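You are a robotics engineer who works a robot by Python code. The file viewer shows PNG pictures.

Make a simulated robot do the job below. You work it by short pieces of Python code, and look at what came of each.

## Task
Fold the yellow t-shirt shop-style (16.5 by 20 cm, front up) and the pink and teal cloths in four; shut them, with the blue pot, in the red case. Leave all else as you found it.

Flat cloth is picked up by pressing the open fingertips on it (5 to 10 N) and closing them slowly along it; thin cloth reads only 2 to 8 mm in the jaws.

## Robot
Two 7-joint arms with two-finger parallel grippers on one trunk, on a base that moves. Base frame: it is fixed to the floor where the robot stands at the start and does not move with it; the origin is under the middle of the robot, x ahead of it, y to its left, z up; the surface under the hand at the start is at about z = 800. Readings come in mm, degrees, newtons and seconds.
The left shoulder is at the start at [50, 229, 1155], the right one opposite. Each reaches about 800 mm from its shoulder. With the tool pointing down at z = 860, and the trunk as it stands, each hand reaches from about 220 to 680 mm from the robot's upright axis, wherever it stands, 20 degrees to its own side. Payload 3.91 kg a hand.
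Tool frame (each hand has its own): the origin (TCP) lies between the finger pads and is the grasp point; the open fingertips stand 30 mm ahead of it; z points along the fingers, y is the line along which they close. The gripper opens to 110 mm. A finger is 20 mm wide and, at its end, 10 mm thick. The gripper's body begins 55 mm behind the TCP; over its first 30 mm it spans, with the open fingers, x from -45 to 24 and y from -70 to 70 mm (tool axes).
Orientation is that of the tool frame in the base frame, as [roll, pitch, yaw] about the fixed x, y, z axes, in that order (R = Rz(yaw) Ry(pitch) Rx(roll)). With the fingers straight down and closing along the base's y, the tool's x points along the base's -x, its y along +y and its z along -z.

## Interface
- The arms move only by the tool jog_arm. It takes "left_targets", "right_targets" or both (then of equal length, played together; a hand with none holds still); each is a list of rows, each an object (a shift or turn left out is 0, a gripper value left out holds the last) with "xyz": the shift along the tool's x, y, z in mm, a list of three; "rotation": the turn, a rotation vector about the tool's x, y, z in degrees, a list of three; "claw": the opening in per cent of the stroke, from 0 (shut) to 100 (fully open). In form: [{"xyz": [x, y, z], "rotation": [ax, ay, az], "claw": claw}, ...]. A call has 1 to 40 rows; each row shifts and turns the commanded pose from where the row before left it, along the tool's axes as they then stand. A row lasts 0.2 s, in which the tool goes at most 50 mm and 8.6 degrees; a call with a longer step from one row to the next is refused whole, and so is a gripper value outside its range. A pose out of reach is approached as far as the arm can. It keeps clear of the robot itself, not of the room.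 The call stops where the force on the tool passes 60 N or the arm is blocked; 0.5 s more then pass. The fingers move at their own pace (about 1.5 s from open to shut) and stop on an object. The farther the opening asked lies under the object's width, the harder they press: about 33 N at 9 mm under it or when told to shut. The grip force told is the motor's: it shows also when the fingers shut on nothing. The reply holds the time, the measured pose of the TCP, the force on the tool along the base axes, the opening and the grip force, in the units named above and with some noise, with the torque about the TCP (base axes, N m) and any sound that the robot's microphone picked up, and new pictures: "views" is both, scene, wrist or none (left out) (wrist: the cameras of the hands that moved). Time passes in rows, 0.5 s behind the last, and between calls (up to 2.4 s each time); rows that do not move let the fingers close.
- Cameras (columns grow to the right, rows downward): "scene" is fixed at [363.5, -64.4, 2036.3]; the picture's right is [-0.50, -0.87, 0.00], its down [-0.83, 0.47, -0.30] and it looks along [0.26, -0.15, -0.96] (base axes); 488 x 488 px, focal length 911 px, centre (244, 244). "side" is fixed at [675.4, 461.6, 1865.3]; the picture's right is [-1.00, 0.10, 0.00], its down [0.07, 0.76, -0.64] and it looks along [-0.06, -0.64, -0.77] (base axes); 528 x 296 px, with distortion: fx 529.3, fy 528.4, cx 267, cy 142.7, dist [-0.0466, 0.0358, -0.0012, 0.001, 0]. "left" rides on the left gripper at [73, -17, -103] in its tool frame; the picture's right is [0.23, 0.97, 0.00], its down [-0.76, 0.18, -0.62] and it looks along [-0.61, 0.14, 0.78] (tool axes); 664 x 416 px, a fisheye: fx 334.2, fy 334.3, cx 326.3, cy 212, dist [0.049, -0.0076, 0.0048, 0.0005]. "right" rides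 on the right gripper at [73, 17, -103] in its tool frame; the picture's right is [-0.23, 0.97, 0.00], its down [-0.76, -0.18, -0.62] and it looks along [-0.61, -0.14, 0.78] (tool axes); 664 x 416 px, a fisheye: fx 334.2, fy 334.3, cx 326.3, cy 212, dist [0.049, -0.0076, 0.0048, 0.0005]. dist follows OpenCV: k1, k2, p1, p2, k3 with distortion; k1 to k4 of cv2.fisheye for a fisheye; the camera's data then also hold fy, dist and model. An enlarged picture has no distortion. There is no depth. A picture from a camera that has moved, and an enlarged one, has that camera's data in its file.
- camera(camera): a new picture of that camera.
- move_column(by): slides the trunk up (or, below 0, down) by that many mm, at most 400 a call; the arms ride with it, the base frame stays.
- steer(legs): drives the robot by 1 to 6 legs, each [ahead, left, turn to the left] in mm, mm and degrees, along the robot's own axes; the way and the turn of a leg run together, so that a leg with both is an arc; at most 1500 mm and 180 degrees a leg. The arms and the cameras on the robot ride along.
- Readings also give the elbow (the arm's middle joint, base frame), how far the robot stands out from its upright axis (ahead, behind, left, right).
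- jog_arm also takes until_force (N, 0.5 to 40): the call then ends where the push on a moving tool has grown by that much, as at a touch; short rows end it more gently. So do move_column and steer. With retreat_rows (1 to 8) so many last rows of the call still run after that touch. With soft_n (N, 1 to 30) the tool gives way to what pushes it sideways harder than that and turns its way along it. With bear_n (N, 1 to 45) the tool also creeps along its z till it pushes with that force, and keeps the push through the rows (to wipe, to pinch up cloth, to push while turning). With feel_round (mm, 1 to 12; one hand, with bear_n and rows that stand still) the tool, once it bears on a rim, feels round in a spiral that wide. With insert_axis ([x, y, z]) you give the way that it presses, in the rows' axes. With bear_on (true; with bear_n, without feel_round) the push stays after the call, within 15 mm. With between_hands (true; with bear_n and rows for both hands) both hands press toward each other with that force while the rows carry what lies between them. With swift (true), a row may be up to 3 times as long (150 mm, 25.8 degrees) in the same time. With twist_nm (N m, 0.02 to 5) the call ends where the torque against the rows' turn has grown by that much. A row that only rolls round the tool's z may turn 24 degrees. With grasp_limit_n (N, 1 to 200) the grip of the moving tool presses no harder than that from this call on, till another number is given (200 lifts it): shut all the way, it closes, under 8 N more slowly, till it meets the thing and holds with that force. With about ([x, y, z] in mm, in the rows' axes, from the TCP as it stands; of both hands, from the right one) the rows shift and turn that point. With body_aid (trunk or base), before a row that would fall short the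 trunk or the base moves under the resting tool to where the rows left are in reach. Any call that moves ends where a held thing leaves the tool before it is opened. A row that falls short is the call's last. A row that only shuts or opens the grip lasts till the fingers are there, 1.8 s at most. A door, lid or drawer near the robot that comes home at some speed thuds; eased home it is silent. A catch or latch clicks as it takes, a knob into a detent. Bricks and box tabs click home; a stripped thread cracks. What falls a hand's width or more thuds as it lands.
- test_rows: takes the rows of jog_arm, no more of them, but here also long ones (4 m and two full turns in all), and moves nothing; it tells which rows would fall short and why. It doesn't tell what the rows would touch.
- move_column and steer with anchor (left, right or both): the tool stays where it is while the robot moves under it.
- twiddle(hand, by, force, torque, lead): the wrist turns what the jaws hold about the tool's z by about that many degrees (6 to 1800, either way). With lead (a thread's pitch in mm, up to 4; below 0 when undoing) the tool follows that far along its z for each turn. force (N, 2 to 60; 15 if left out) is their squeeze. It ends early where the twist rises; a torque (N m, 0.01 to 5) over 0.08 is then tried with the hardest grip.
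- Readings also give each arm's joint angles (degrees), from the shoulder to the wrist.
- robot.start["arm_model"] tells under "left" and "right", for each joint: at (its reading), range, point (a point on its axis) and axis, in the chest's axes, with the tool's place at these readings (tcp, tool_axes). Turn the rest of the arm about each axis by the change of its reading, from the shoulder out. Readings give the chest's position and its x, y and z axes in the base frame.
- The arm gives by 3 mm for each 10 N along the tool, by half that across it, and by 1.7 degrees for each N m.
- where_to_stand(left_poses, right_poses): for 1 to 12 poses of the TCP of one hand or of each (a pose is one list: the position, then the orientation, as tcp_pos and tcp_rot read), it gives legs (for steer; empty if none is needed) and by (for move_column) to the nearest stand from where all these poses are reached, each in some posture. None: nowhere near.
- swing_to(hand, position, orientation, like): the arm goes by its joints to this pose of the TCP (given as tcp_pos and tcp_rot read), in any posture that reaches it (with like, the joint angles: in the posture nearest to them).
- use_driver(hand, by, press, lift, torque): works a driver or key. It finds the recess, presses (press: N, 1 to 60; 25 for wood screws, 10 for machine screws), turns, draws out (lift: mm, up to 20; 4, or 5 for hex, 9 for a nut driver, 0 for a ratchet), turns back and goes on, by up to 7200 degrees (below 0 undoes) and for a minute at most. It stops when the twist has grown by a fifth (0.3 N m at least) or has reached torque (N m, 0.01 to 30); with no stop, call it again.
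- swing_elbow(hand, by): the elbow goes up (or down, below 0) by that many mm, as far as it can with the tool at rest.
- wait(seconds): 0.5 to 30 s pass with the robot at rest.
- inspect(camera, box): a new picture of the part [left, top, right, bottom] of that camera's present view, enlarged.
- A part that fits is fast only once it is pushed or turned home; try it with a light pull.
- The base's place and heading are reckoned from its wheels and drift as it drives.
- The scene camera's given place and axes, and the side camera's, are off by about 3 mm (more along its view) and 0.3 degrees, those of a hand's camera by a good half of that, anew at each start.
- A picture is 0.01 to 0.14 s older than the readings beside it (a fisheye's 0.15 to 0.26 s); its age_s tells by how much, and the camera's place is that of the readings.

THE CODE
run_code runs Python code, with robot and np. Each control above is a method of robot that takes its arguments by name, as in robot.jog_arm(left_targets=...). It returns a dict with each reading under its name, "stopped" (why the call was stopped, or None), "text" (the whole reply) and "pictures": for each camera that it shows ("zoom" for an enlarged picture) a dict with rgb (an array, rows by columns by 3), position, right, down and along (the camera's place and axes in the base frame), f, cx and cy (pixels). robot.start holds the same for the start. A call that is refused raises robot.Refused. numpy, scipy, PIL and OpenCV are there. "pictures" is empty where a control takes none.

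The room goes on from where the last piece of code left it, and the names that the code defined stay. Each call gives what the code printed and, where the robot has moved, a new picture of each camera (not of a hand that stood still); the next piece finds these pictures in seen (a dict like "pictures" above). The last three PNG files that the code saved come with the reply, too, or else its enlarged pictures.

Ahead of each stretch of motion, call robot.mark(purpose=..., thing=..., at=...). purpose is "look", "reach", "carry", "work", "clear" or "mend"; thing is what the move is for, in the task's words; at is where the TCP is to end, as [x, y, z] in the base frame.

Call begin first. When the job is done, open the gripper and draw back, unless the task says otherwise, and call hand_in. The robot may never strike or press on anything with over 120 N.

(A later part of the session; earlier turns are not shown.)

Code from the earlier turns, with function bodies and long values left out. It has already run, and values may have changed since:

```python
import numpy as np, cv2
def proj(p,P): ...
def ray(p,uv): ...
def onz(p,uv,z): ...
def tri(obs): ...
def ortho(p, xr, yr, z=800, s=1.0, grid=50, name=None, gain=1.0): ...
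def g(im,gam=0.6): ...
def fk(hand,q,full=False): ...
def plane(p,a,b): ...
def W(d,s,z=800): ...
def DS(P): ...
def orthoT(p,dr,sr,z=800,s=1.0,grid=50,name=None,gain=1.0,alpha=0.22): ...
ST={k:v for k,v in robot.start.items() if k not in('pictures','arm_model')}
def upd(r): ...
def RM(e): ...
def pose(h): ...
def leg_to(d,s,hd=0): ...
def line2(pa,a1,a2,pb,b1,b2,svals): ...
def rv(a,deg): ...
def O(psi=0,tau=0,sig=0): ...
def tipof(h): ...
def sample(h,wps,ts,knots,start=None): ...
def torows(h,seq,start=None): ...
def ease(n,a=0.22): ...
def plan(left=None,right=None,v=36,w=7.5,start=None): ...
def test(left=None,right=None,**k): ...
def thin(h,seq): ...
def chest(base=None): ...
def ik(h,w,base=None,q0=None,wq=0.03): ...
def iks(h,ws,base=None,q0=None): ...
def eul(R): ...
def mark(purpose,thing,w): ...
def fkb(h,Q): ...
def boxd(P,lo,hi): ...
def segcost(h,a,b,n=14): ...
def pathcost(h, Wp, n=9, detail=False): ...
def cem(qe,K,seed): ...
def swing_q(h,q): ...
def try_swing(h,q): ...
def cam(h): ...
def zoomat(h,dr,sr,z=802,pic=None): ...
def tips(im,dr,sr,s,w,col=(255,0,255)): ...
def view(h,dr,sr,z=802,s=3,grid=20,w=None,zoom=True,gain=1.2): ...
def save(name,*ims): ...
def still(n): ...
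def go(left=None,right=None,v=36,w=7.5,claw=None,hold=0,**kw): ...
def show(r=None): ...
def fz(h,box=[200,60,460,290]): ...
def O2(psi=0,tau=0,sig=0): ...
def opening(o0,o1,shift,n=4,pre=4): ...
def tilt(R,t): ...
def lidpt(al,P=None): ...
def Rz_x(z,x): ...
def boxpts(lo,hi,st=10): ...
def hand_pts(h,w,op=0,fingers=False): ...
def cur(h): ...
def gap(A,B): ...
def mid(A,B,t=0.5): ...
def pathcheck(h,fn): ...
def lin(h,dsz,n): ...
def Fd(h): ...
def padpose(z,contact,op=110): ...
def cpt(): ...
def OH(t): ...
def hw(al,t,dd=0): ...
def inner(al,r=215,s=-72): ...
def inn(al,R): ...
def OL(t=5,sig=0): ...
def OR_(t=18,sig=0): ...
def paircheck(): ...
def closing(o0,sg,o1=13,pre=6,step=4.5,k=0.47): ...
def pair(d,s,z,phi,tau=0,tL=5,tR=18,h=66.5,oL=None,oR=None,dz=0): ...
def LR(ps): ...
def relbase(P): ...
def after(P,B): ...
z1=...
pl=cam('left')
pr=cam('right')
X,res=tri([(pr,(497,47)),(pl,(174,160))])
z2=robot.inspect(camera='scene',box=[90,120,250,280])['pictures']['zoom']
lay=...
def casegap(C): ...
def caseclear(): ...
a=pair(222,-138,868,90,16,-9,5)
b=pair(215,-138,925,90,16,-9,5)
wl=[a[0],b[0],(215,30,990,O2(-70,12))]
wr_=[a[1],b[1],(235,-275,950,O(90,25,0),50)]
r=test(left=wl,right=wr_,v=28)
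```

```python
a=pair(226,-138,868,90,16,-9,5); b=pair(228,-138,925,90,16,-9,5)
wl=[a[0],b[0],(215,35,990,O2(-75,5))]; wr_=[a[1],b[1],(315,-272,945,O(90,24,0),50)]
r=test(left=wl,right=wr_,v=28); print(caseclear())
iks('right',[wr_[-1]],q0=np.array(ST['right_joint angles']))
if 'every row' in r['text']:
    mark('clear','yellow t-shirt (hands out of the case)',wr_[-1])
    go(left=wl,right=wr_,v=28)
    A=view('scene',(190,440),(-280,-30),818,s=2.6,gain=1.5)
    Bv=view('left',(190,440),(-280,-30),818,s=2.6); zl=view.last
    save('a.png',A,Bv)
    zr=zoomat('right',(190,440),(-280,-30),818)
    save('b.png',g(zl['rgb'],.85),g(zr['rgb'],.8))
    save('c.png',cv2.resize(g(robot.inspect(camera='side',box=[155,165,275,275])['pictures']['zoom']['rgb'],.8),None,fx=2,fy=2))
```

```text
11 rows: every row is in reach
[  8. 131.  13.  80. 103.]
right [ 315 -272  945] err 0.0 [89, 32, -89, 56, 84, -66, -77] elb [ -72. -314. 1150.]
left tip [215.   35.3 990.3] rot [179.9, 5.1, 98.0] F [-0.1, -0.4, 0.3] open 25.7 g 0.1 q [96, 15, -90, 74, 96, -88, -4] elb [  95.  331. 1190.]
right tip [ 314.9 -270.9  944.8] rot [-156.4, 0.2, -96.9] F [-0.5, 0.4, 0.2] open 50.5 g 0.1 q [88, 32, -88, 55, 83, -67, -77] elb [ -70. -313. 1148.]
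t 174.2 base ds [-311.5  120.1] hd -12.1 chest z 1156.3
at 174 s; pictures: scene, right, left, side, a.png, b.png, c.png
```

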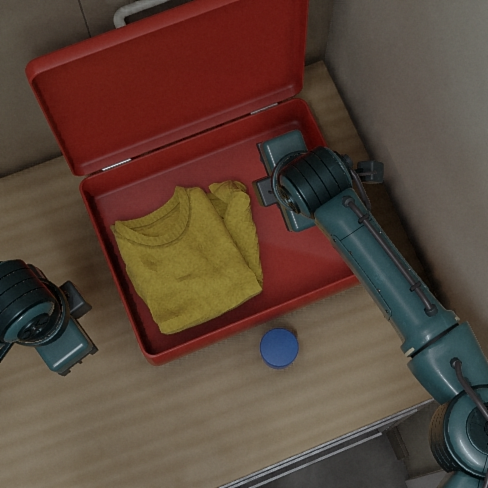

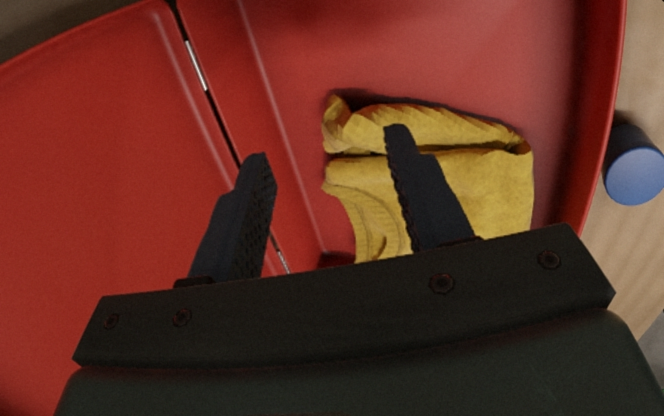

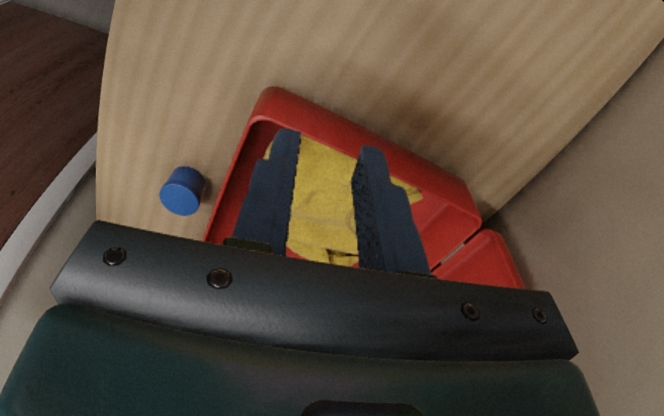

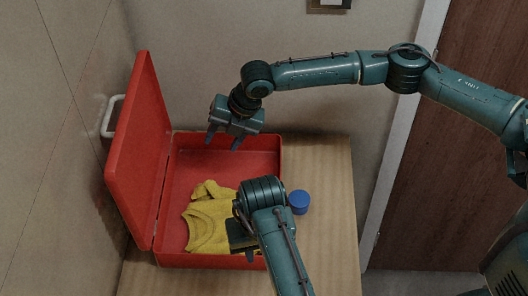

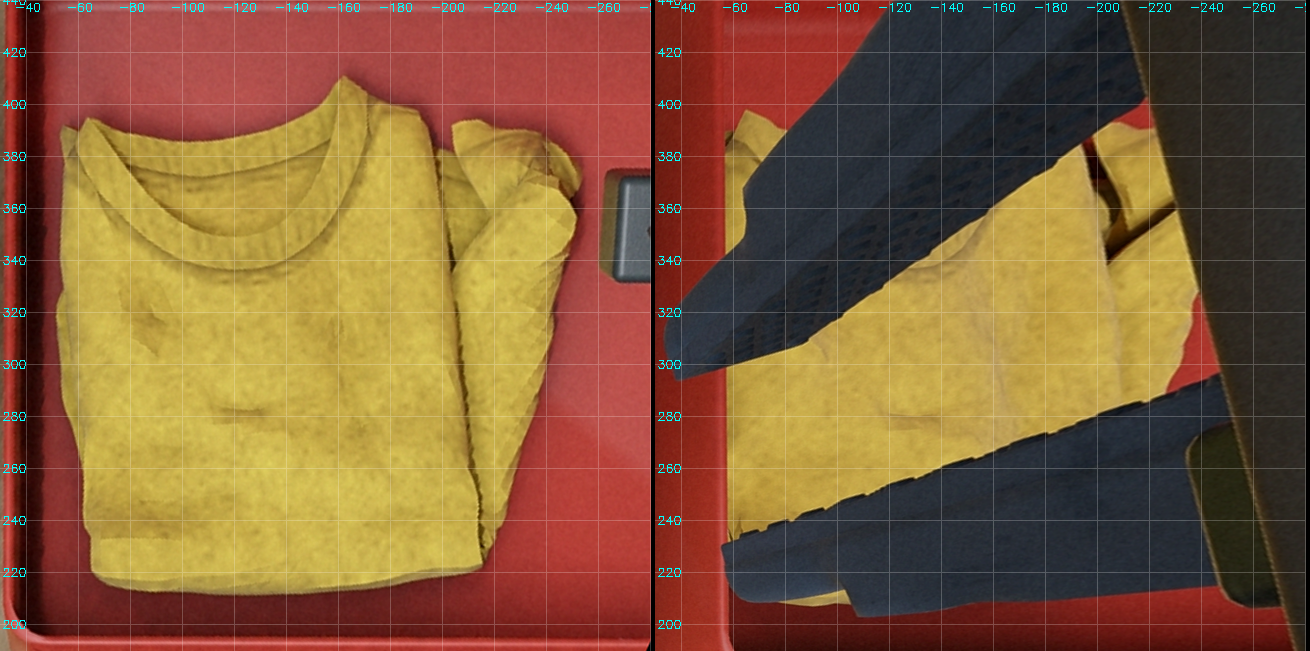

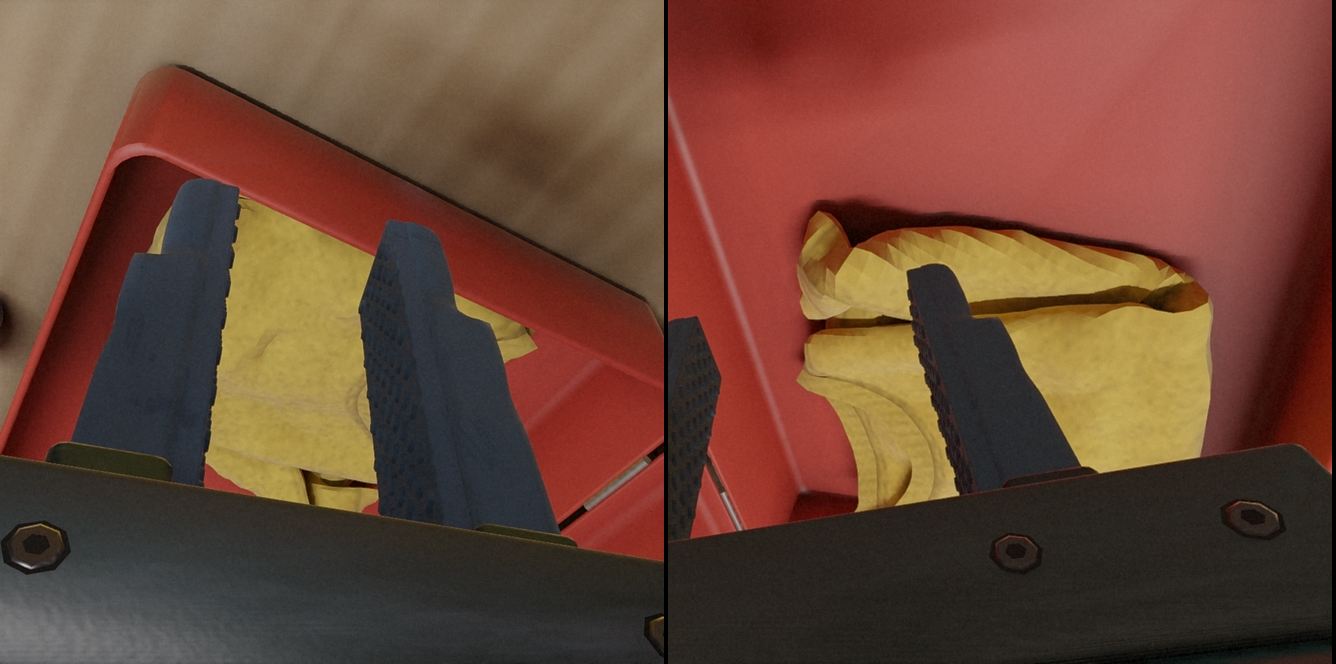

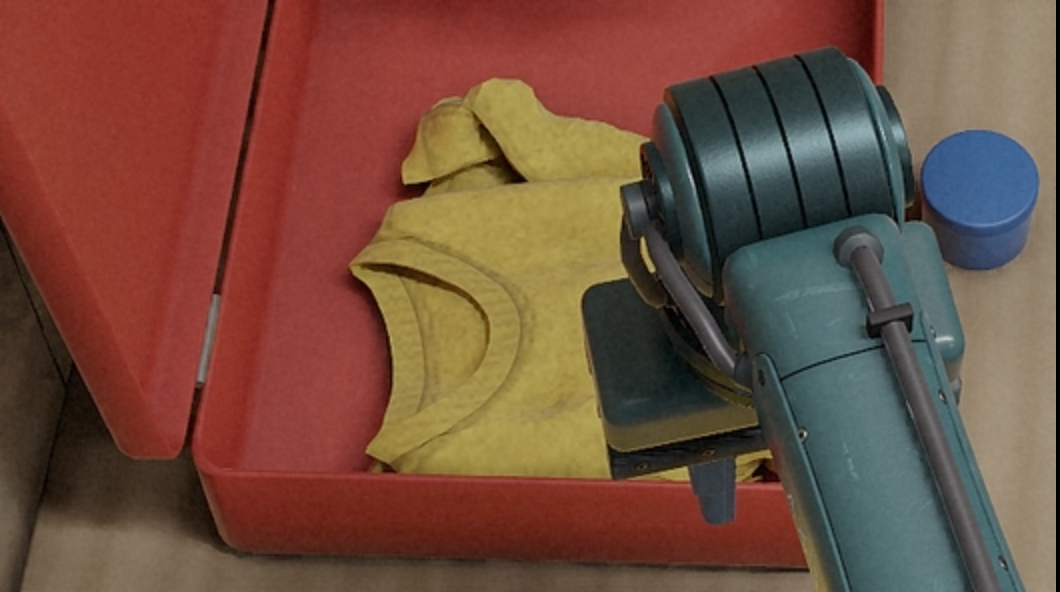

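```python
Rt=O(90,33,0)
wr_=[(350,-282,870,Rt,0),(353,-275,815,Rt),(353,-250,815,Rt),(353,-214,815,Rt)]
r=test(right=wr_,v=16); print(caseclear())
if 'every row' in r['text']:
    mark('mend','yellow t-shirt (tuck the lower half back under)',wr_[-1])
    go(right=wr_[:2],v=24)
    go(right=wr_[3:],v=9,until_force=8)
    save('a.png',view('scene',(190,440),(-280,-30),818,s=2.6,gain=1.5),fz('right',[130,0,530,330]))
    save('c.png',cv2.resize(g(robot.inspect(camera='side',box=[155,165,275,275])['pictures']['zoom']['rgb'],.8),None,fx=2,fy=2))
```

```text
16 rows: every row is in reach
[ 48.  62. 130.  29.  69.]
left tip [215.1  35.1 990.2] rot [179.9, 5.1, 98.0] F [-0.2, -0.2, 0.2] open 25.7 g 0.0 q [96, 15, -90, 74, 96, -88, -4] elb [  95.  331. 1190.]
right tip [ 353.5 -276.2  815.7] rot [-146.7, -0.4, -97.2] F [-0.1, 0.4, 0.3] open 0.0 g 25.1 q [74, 24, -88, 40, 80, -42, -83] elb [ -58. -277. 1076.]
t 176.2 base ds [-311.5  120.1] hd -12.1 chest z 1157.0
left tip [215.1  35.1 990.2] rot [179.9, 5.1, 98.0] F [-0.2, -0.2, 0.2] open 25.7 g 0.1 q [96, 15, -90, 74, 96, -88, -4] elb [  95.  331. 1190.]
right tip [ 353.5 -214.6  815.2] rot [-147.0, 0.2, -97.2] F [-0.5, -0.2, 0.4] open 0.0 g 25.3 q [74, 22, -91, 48, 72, -44, -69] elb [ -52. -269. 1077.]
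t 179.2 base ds [-311.5  120.1] hd -12.1 chest z 1157.0
at 179 s; pictures: scene, right, side, a.png, c.png
```

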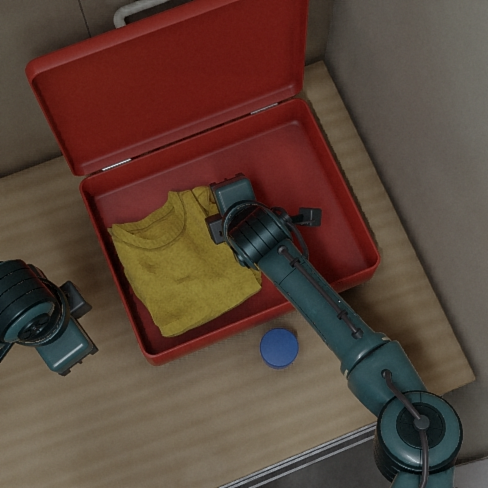

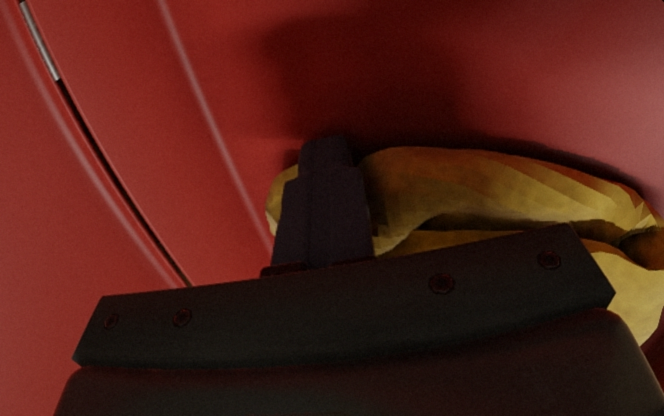

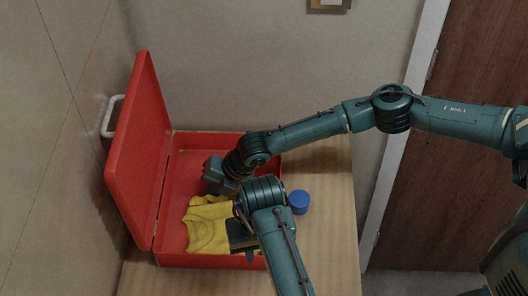

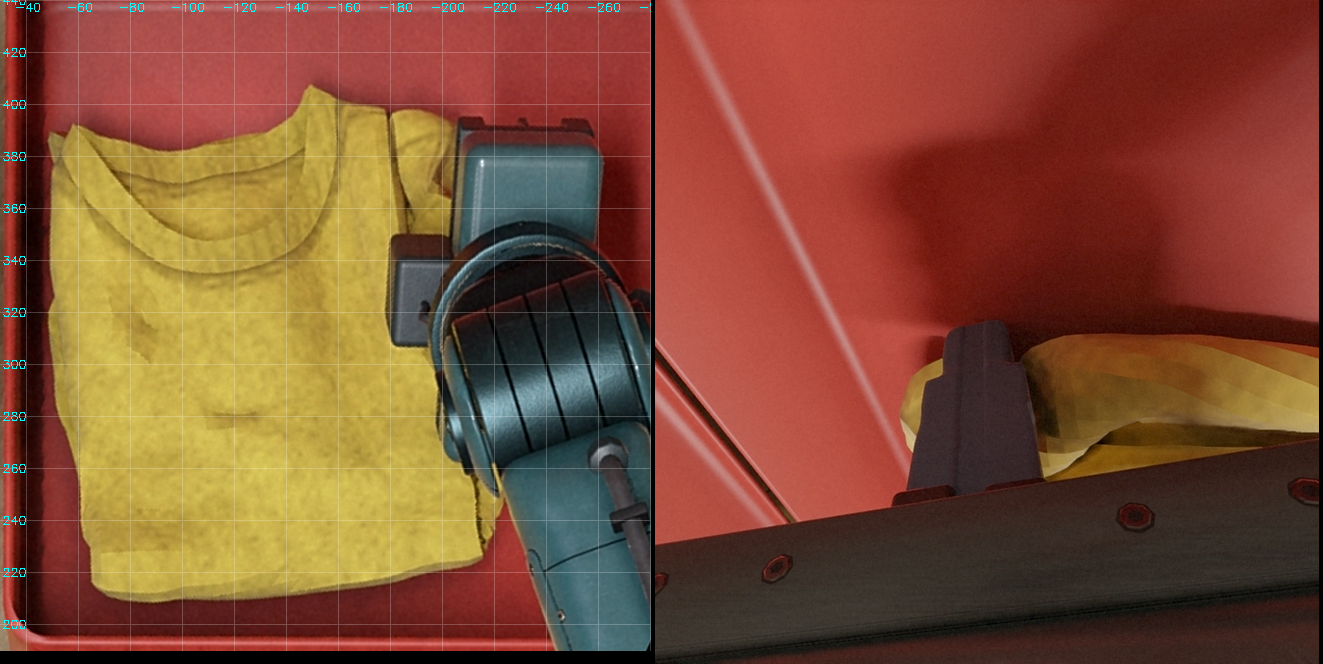

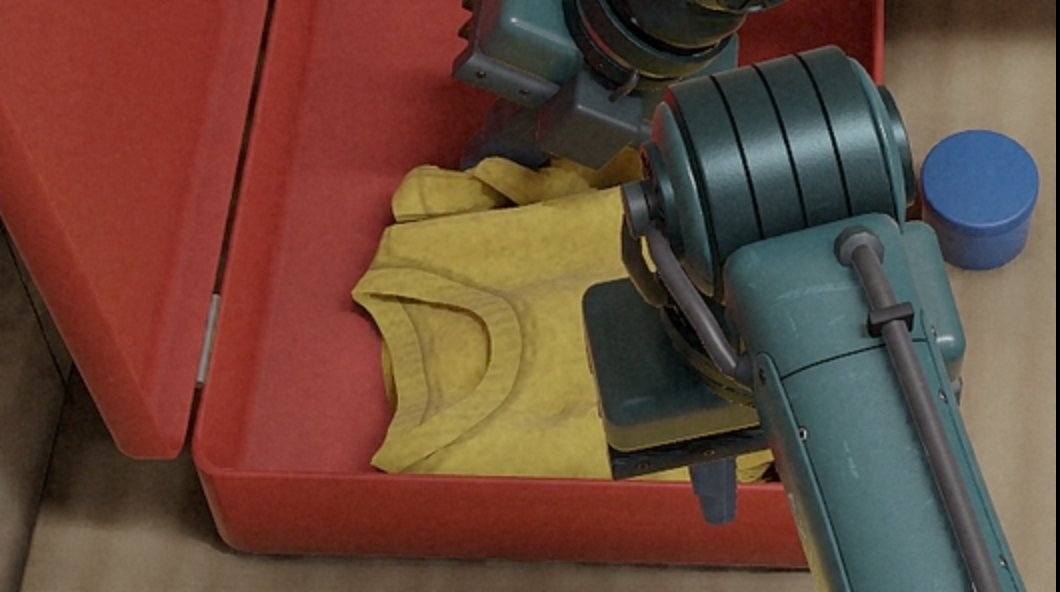

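```python
wr_=[(350,-250,822,Rt),(330,-280,900,O(90,28,0)),(300,-290,965,O(90,22,0))]
r=test(right=wr_,v=24)
mark('clear','yellow t-shirt (hand out of the case)',wr_[-1])
go(right=wr_,v=24)
A=view('scene',(190,440),(-280,-30),818,s=2.6,gain=1.5)
def outline(im,dr,sr,s,col='yellow'):
    hsv=cv2.cvtColor(im,cv2.COLOR_RGB2HSV); H,S,V=[hsv[...,i].astype(int) for i in range(3)]
    m={'yellow':(H>17)&(H<35)&(S>120)&(V>50),'teal':(H>70)&(H<100)&(S>35),'pink':((H>150)&(H<177))&(S>30)&(S<135)&(V>70)}[col].astype(np.uint8)
    m=cv2.morphologyEx(m,cv2.MORPH_OPEN,np.ones((3,3))); m=cv2.morphologyEx(m,cv2.MORPH_CLOSE,np.ones((7,7)))
    c=max(cv2.findContours(m,cv2.RETR_EXTERNAL,cv2.CHAIN_APPROX_NONE)[0],key=cv2.contourArea)
    rc=cv2.minAreaRect(c); print('rect',np.round(np.array(rc[1])/s),'angle',round(rc[2],1),'fill',round(cv2.contourArea(c)/rc[1][0]/rc[1][1],2))
    out=im.copy(); cv2.polylines(out,[cv2.boxPoints(rc).astype(np.int32)],True,(0,255,255),1); return out
A0=orthoT(view.last,(190,440),(-280,-30),818,2.6,0,None,1.5)
save('a.png',A,outline(A0,None,None,2.6))
save('b.png',fz('right',[230,40,560,330]))
```

```text
11 rows: every row is in reach
left tip [215.1  35.  990.1] rot [179.9, 5.1, 97.9] F [-0.3, -0.3, 0.3] open 25.7 g 0.0 q [96, 15, -90, 74, 96, -88, -4] elb [  95.  331. 1190.]
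right tip [ 300.  -289.7  964.8] rot [-157.6, 0.0, -96.9] F [-0.5, 0.1, 0.1] open 0.0 g 25.0 q [90, 35, -88, 57, 85, -70, -79] elb [ -82. -325. 1160.]
t 182.0 base ds [-311.5  120.1] hd -12.1 chest z 1157.1
rect [195. 185.] angle 85.7 fill 0.84
at 182 s; pictures: scene, right, side, a.png, b.png
```

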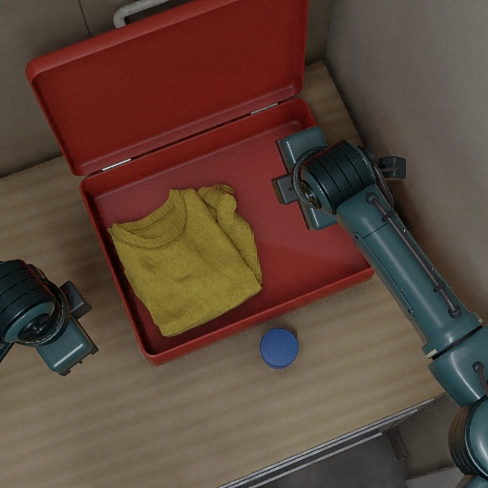

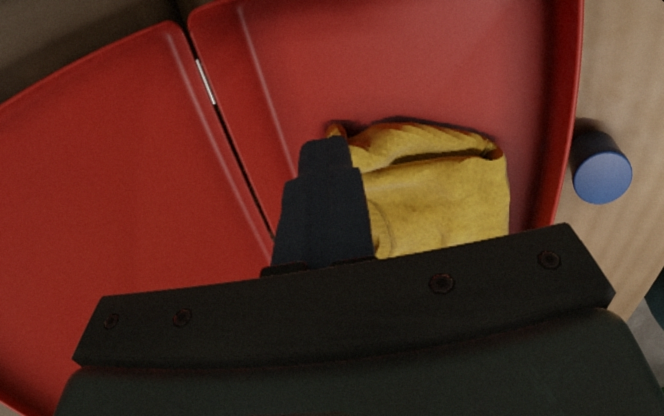

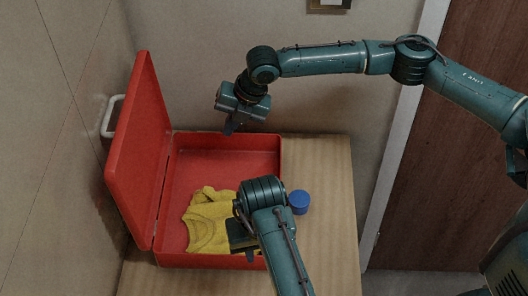

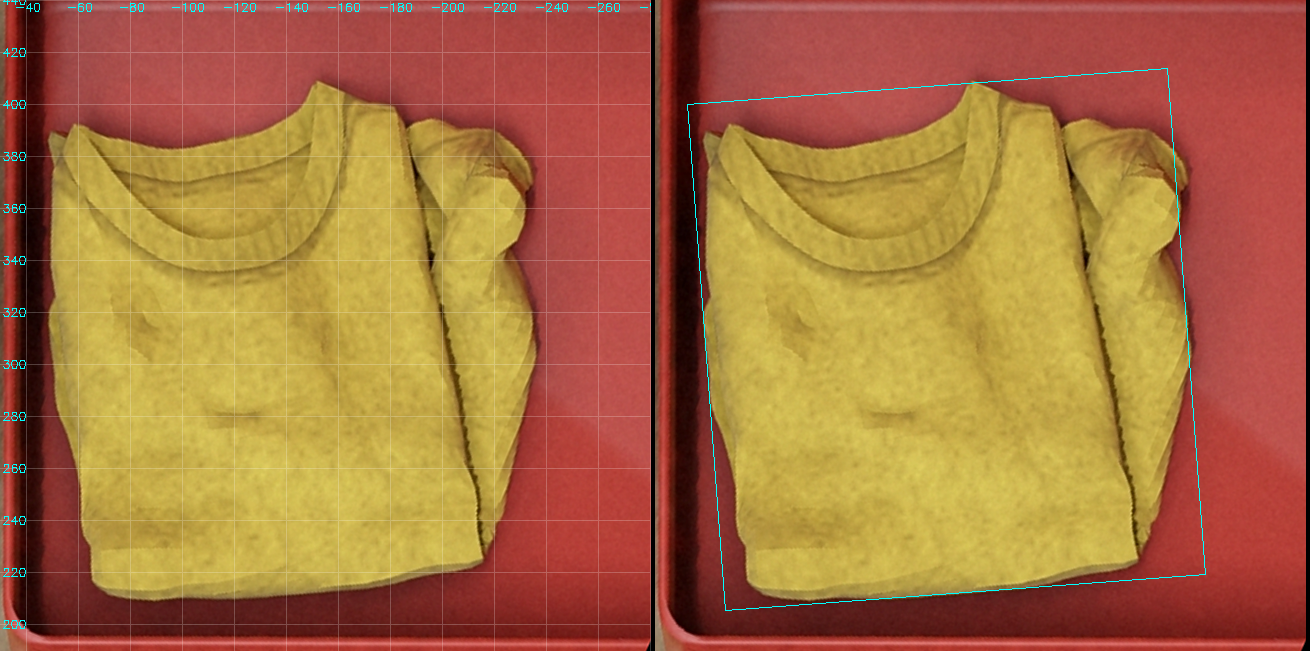

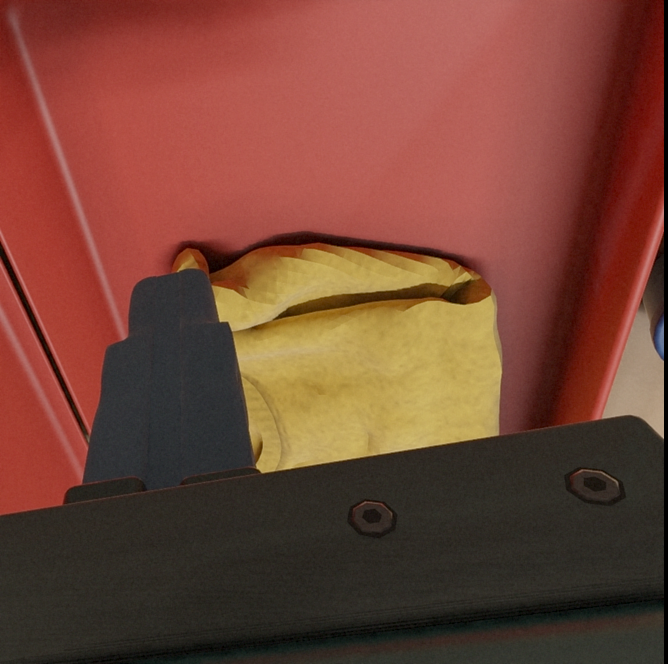

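```python
zs=robot.inspect(camera='scene',box=[150,160,250,260])['pictures']['zoom']
zd=robot.inspect(camera='side',box=[170,175,240,225])['pictures']['zoom']
zr=robot.inspect(camera='right',box=[300,90,440,230])['pictures']['zoom']
def gridded(p,gam=.75,k=1.0):
    im=cv2.resize(g(p['rgb'],gam),None,fx=k,fy=k)
    for v in range(0,700,50):
        cv2.line(im,(int(v*k),0),(int(v*k),6),(0,255,255),1); cv2.putText(im,str(v),(int(v*k)+2,16),0,0.35,(0,255,255),1)
        cv2.line(im,(0,int(v*k)),(6,int(v*k)),(0,255,255),1); cv2.putText(im,str(v),(8,int(v*k)+4),0,0.35,(0,255,255),1)
    return im
save('a.png',gridded(zs,.7,1.3),gridded(zd,.8,1.6))
print(zs['rgb'].shape,zd['rgb'].shape)
```

```text
(488, 488, 3) (296, 528, 3)
at 182 s; pictures: a.png
```

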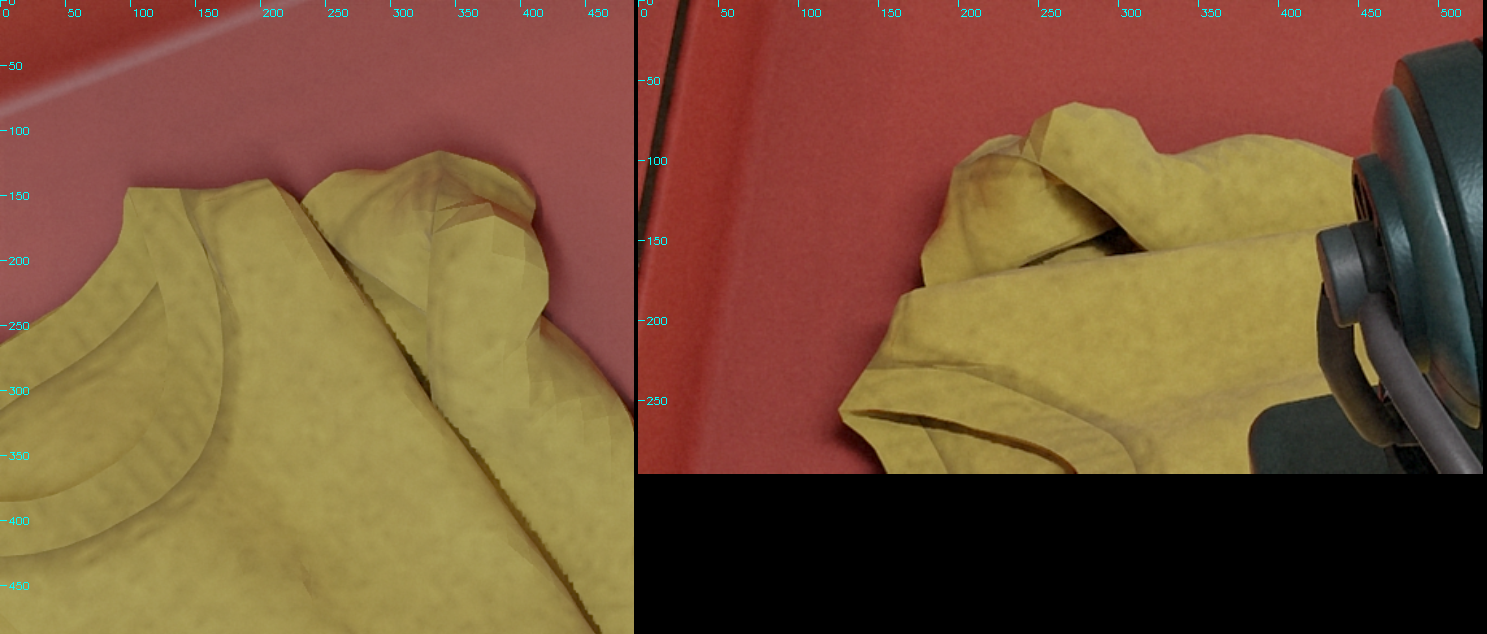

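```python
for n,a,b in (('collar tip',(99,144),(125,256)),('shoulder',(206,138),(166,183)),('seam',(138,145),(146,231)),('roll end',(256,133),(177,160)),('roll top',(375,165),(272,65)),('crevice',(332,308),(315,156)),('hinge',None,None)):
    if a: X,res=tri([(zs,a),(zd,b)]); print(n,DS(X).round(0),res)
X,res=tri([(seen['scene'],(280,347)),(seen['side'],(299,198))]); print('pot top',DS(X).round(0),res)
Rs=O2(-6,40)
w=(398,-160,824,Rs,52)
print(np.round(casegap(hand_pts('right',w,52,True))))
P=hand_pts('right',w,52,False); print('lowest body z',P[:,2].min().round(), P[P[:,2].argmin()].round())
test(right=[(345,-210,940,O2(35,30),52),(372,-160,870,Rs),w,(385,-175,880,Rs),(408,-205,835,O2(-10,44))]); print(caseclear())
```

```text
collar tip [ 407. -152.  821.] [1. 1.]
shoulder [ 393. -180.  829.] [1. 1.]
seam [ 400. -162.  824.] [1.8 1.8]
roll end [ 391. -195.  824.] [1. 1.]
roll top [ 354. -218.  859.] [2.9 2.9]
crevice [ 334. -195.  827.] [1.1 1.1]
pot top [ 136. -204.  838.] [0.6 0.6]
[ 35.  36.  52. 153.  59.]
lowest body z 855.0 [ 242. -145.  855.]
24 rows: every row is in reach
[ 35.  24.  52. 113.  41.]
at 182 s; pictures: scene, side
```

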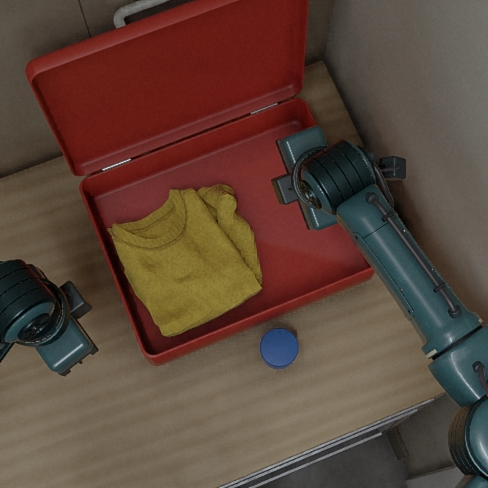

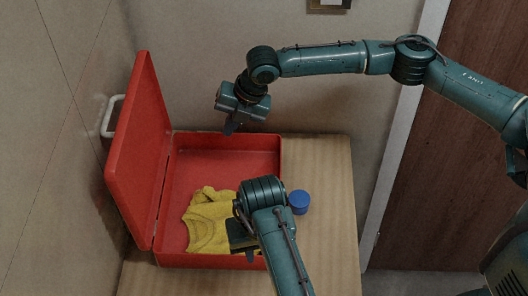

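```python
Rs=O2(-4,40)
wr_=[(340,-215,945,O2(35,30),52),(368,-162,862,Rs)]
mark('mend','yellow t-shirt (draw the top half over the lower)',(396,-163,820,Rs))
go(right=wr_,v=30)
pr=cam('right'); im=g(pr['rgb'],.75).copy()
for X in ((407,-152,821),(393,-180,829),(400,-162,824),(354,-218,859)):
    u=proj(pr,W(*X)); cv2.circle(im,tuple(np.round(u).astype(int)),2,(0,255,255),-1)
save('a.png',cv2.resize(im[:300,130:530],None,fx=3,fy=3))
```

```text
left tip [215.1  35.  990.2] rot [179.9, 5.1, 98.0] F [-0.2, -0.3, 0.3] open 25.7 g 0.1 q [97, 15, -90, 74, 96, -88, -4] elb [  94.  331. 1188.]
right tip [ 367.4 -161.4  861. ] rot [-179.9, 39.8, 169.4] F [-0.5, 0.2, 0.5] open 51.5 g 0.1 q [79, 21, -95, 59, 59, -45, 44] elb [ -44. -264. 1097.]
t 185.8 base ds [-311.5  120.1] hd -12.1 chest z 1153.2
at 186 s; pictures: scene, right, side, a.png
```

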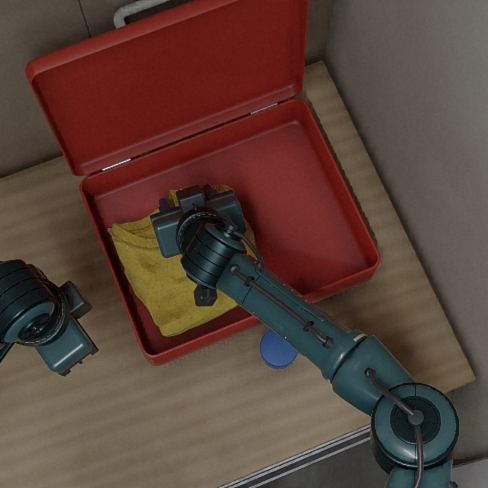

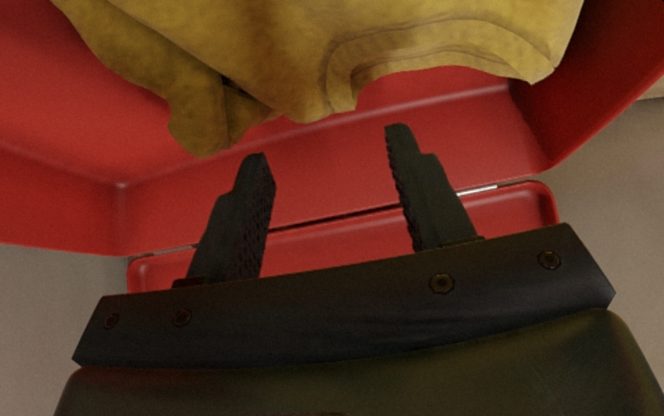

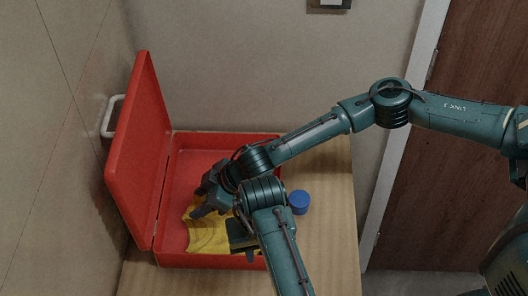

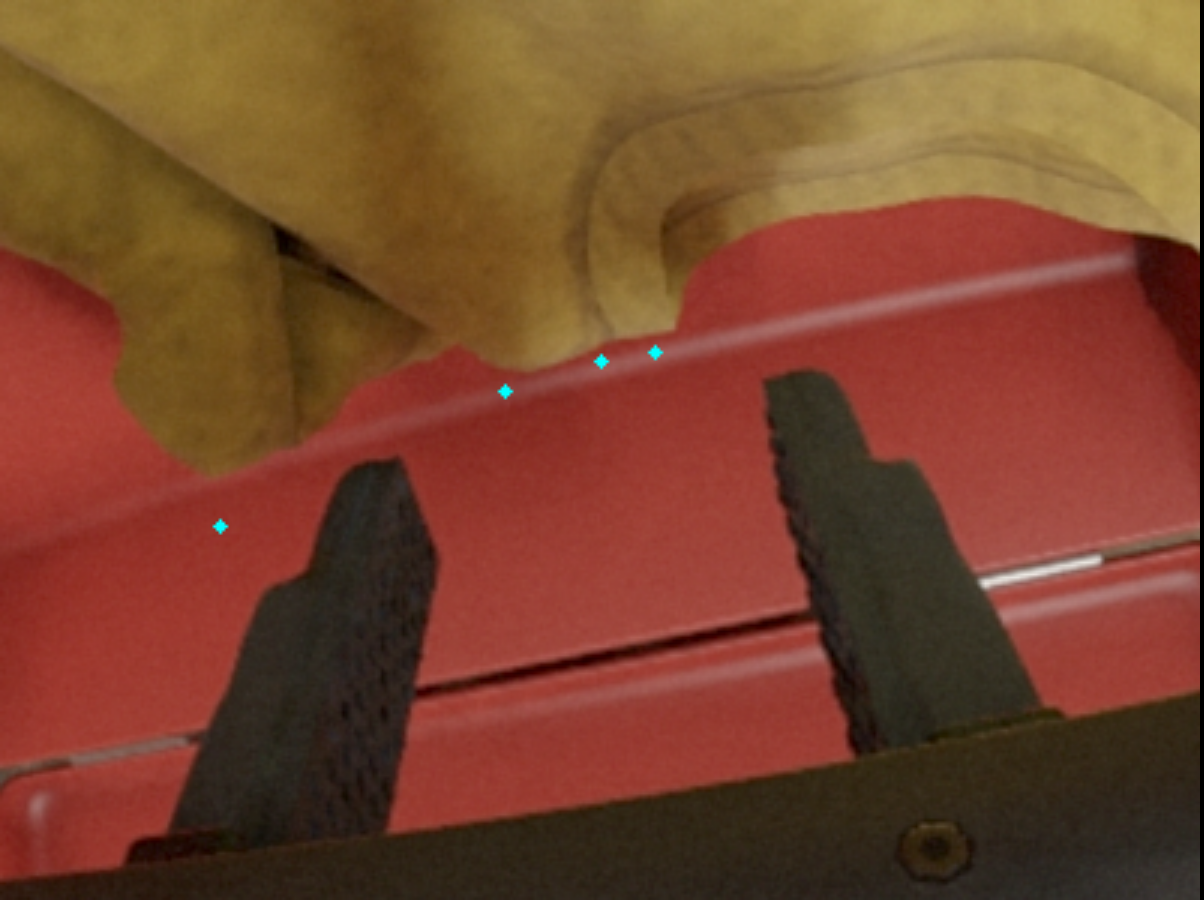

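```python
import inspect as _ins
print(tipof('left'),tipof('right'))
s_=robot.camera(camera='scene')['pictures']['scene']; sd_=robot.camera(camera='side')['pictures']['side']; rr_=robot.camera(camera='right')['pictures']['right']
from PIL import Image
Image.fromarray(s_['rgb']).resize((976,976),Image.LANCZOS).save('a.png')
Image.fromarray(sd_['rgb']).resize((1056,592),Image.LANCZOS).save('b.png')
Image.fromarray(rr_['rgb']).resize((1328,832),Image.LANCZOS).save('c.png')
```

```text
[215.0561429   35.03632196 990.21881355] [ 367.3758666  -161.41524137  860.9515294 ]
at 186 s; pictures: a.png, b.png, c.png
```

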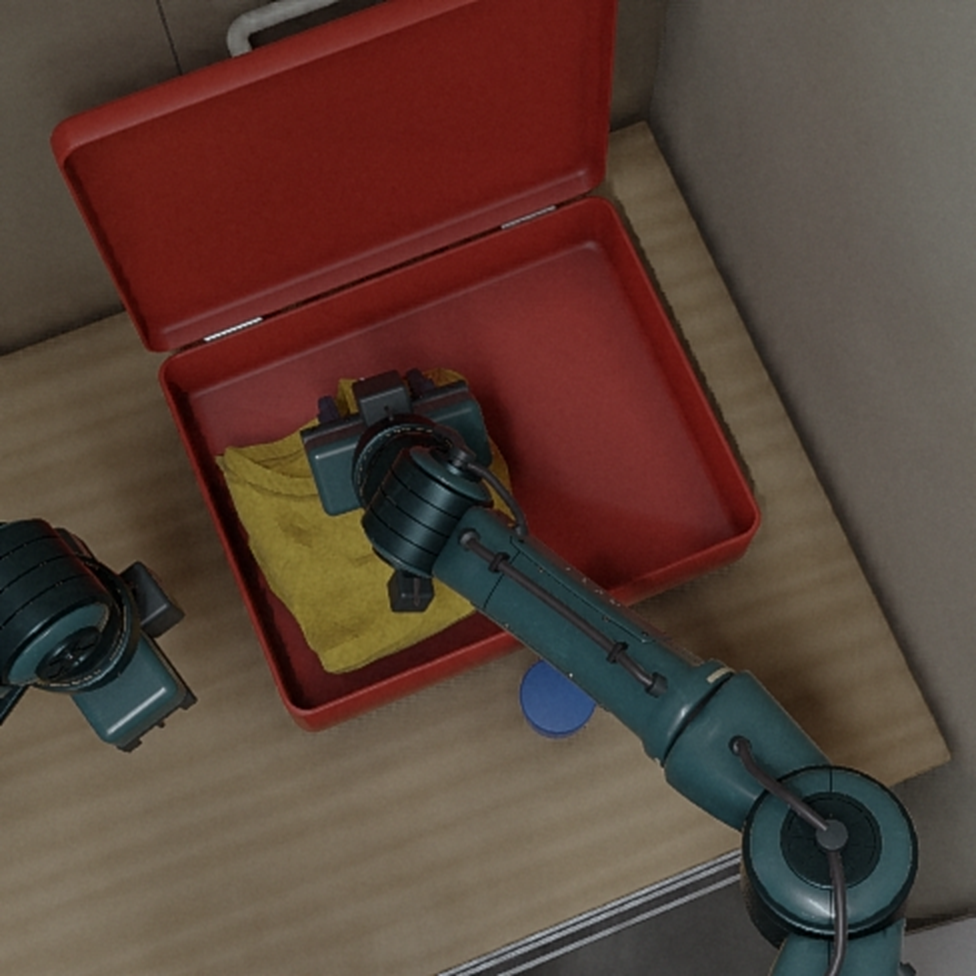

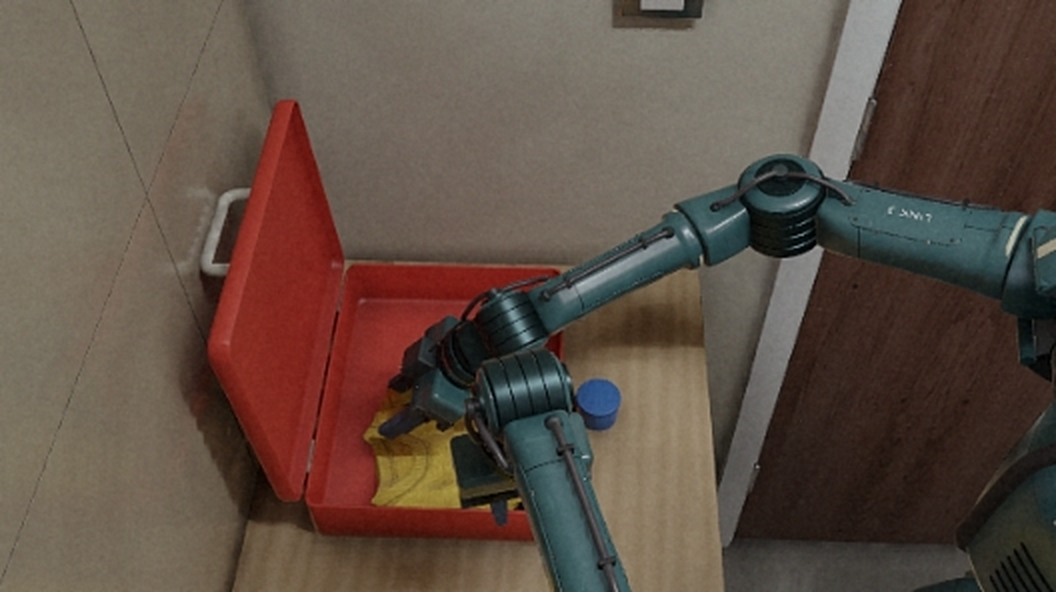

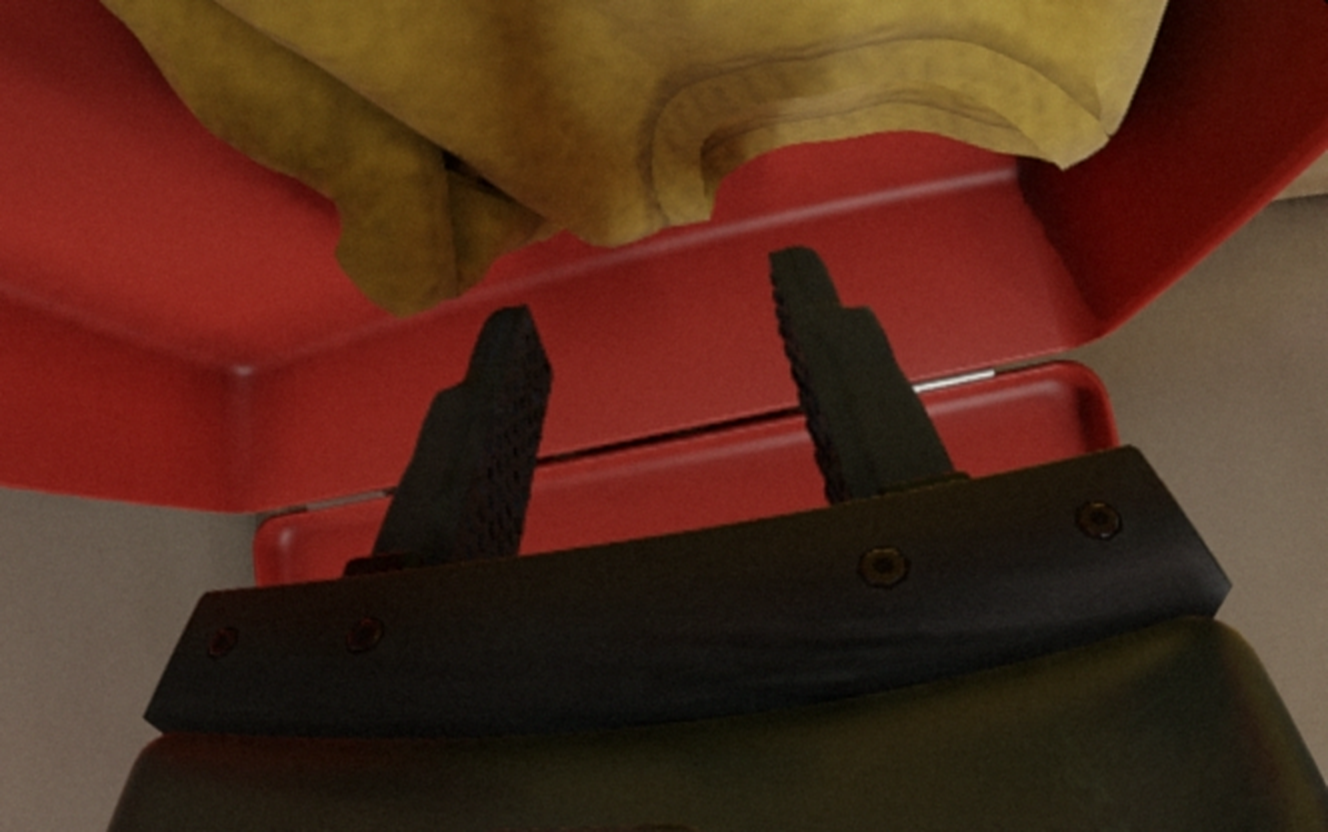

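```python
w=(394,-159,819,Rs,52)
r=test(right=[w]); print(caseclear())
mark('mend','yellow t-shirt',w)
r=go(right=[w],v=16,hold=1)
save('a.png',fz('right',[180,60,460,290]))
```

```text
2 rows: every row is in reach
[ 29.  42.  53. 151.  66.]
left tip [215.1  35.  990.2] rot [179.9, 5.1, 98.0] F [-0.1, -0.2, 0.2] open 25.7 g 0.1 q [96, 15, -90, 74, 96, -88, -4] elb [  95.  331. 1190.]
right tip [ 393.3 -159.9  819.4] rot [-180.0, 39.8, 168.9] F [-0.5, 0.0, 0.1] open 51.5 g 0.0 q [75, 11, -94, 40, 64, -38, 35] elb [ -28. -216. 1074.]
t 187.1 base ds [-311.5  120.1] hd -12.1 chest z 1156.1
at 187 s; pictures: scene, right, side, a.png
```

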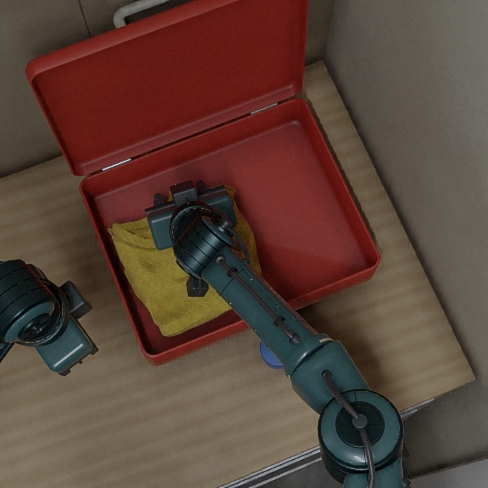

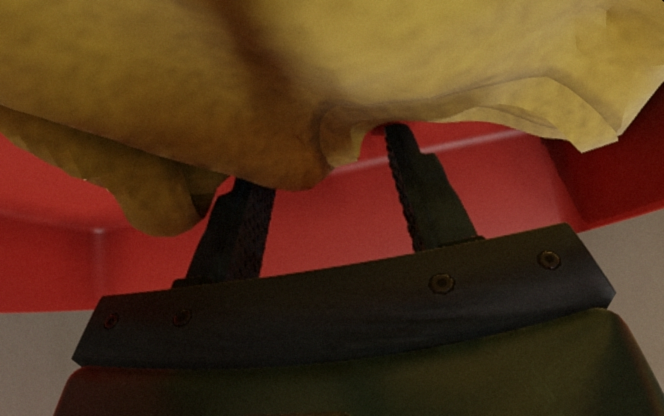

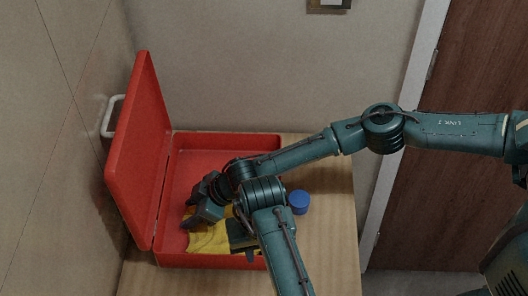

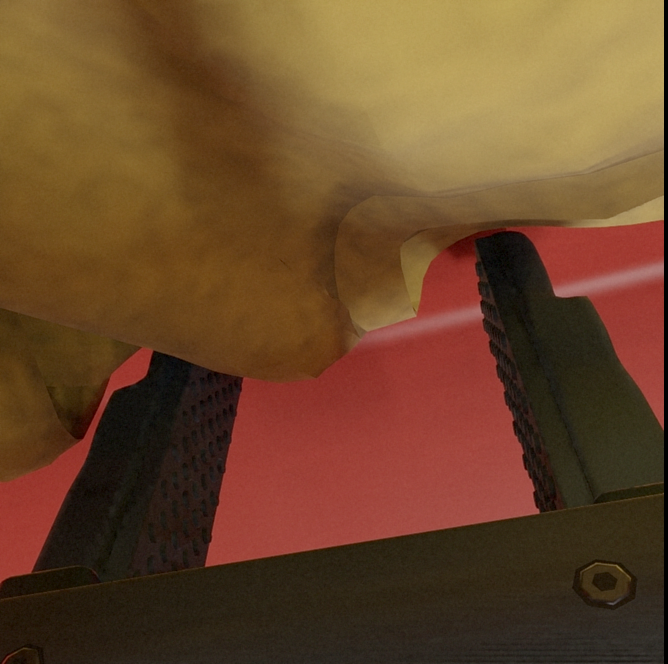

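```python
rows=[{'claw':float(x/1.1)} for x in (42,32,22,13)]+[{'claw':0}]+still(1)
r=upd(robot.jog_arm(right_targets=rows)); show(r)
save('a.png',fz('right',[180,60,460,290]))
```

```text
left tip [215.1  35.1 990.2] rot [179.9, 5.1, 98.0] F [-0.1, -0.1, 0.3] open 25.7 g 0.0 q [96, 15, -90, 74, 96, -88, -4] elb [  95.  331. 1190.]
right tip [ 393.2 -159.6  819.4] rot [-180.0, 39.8, 168.9] F [-0.5, 0.0, 0.5] open 4.0 g 9.4 q [75, 11, -94, 40, 64, -38, 35] elb [ -28. -216. 1074.]
t 194.2 base ds [-311.5  120.1] hd -12.1 chest z 1156.1
at 194 s; pictures: scene, right, side, a.png
```

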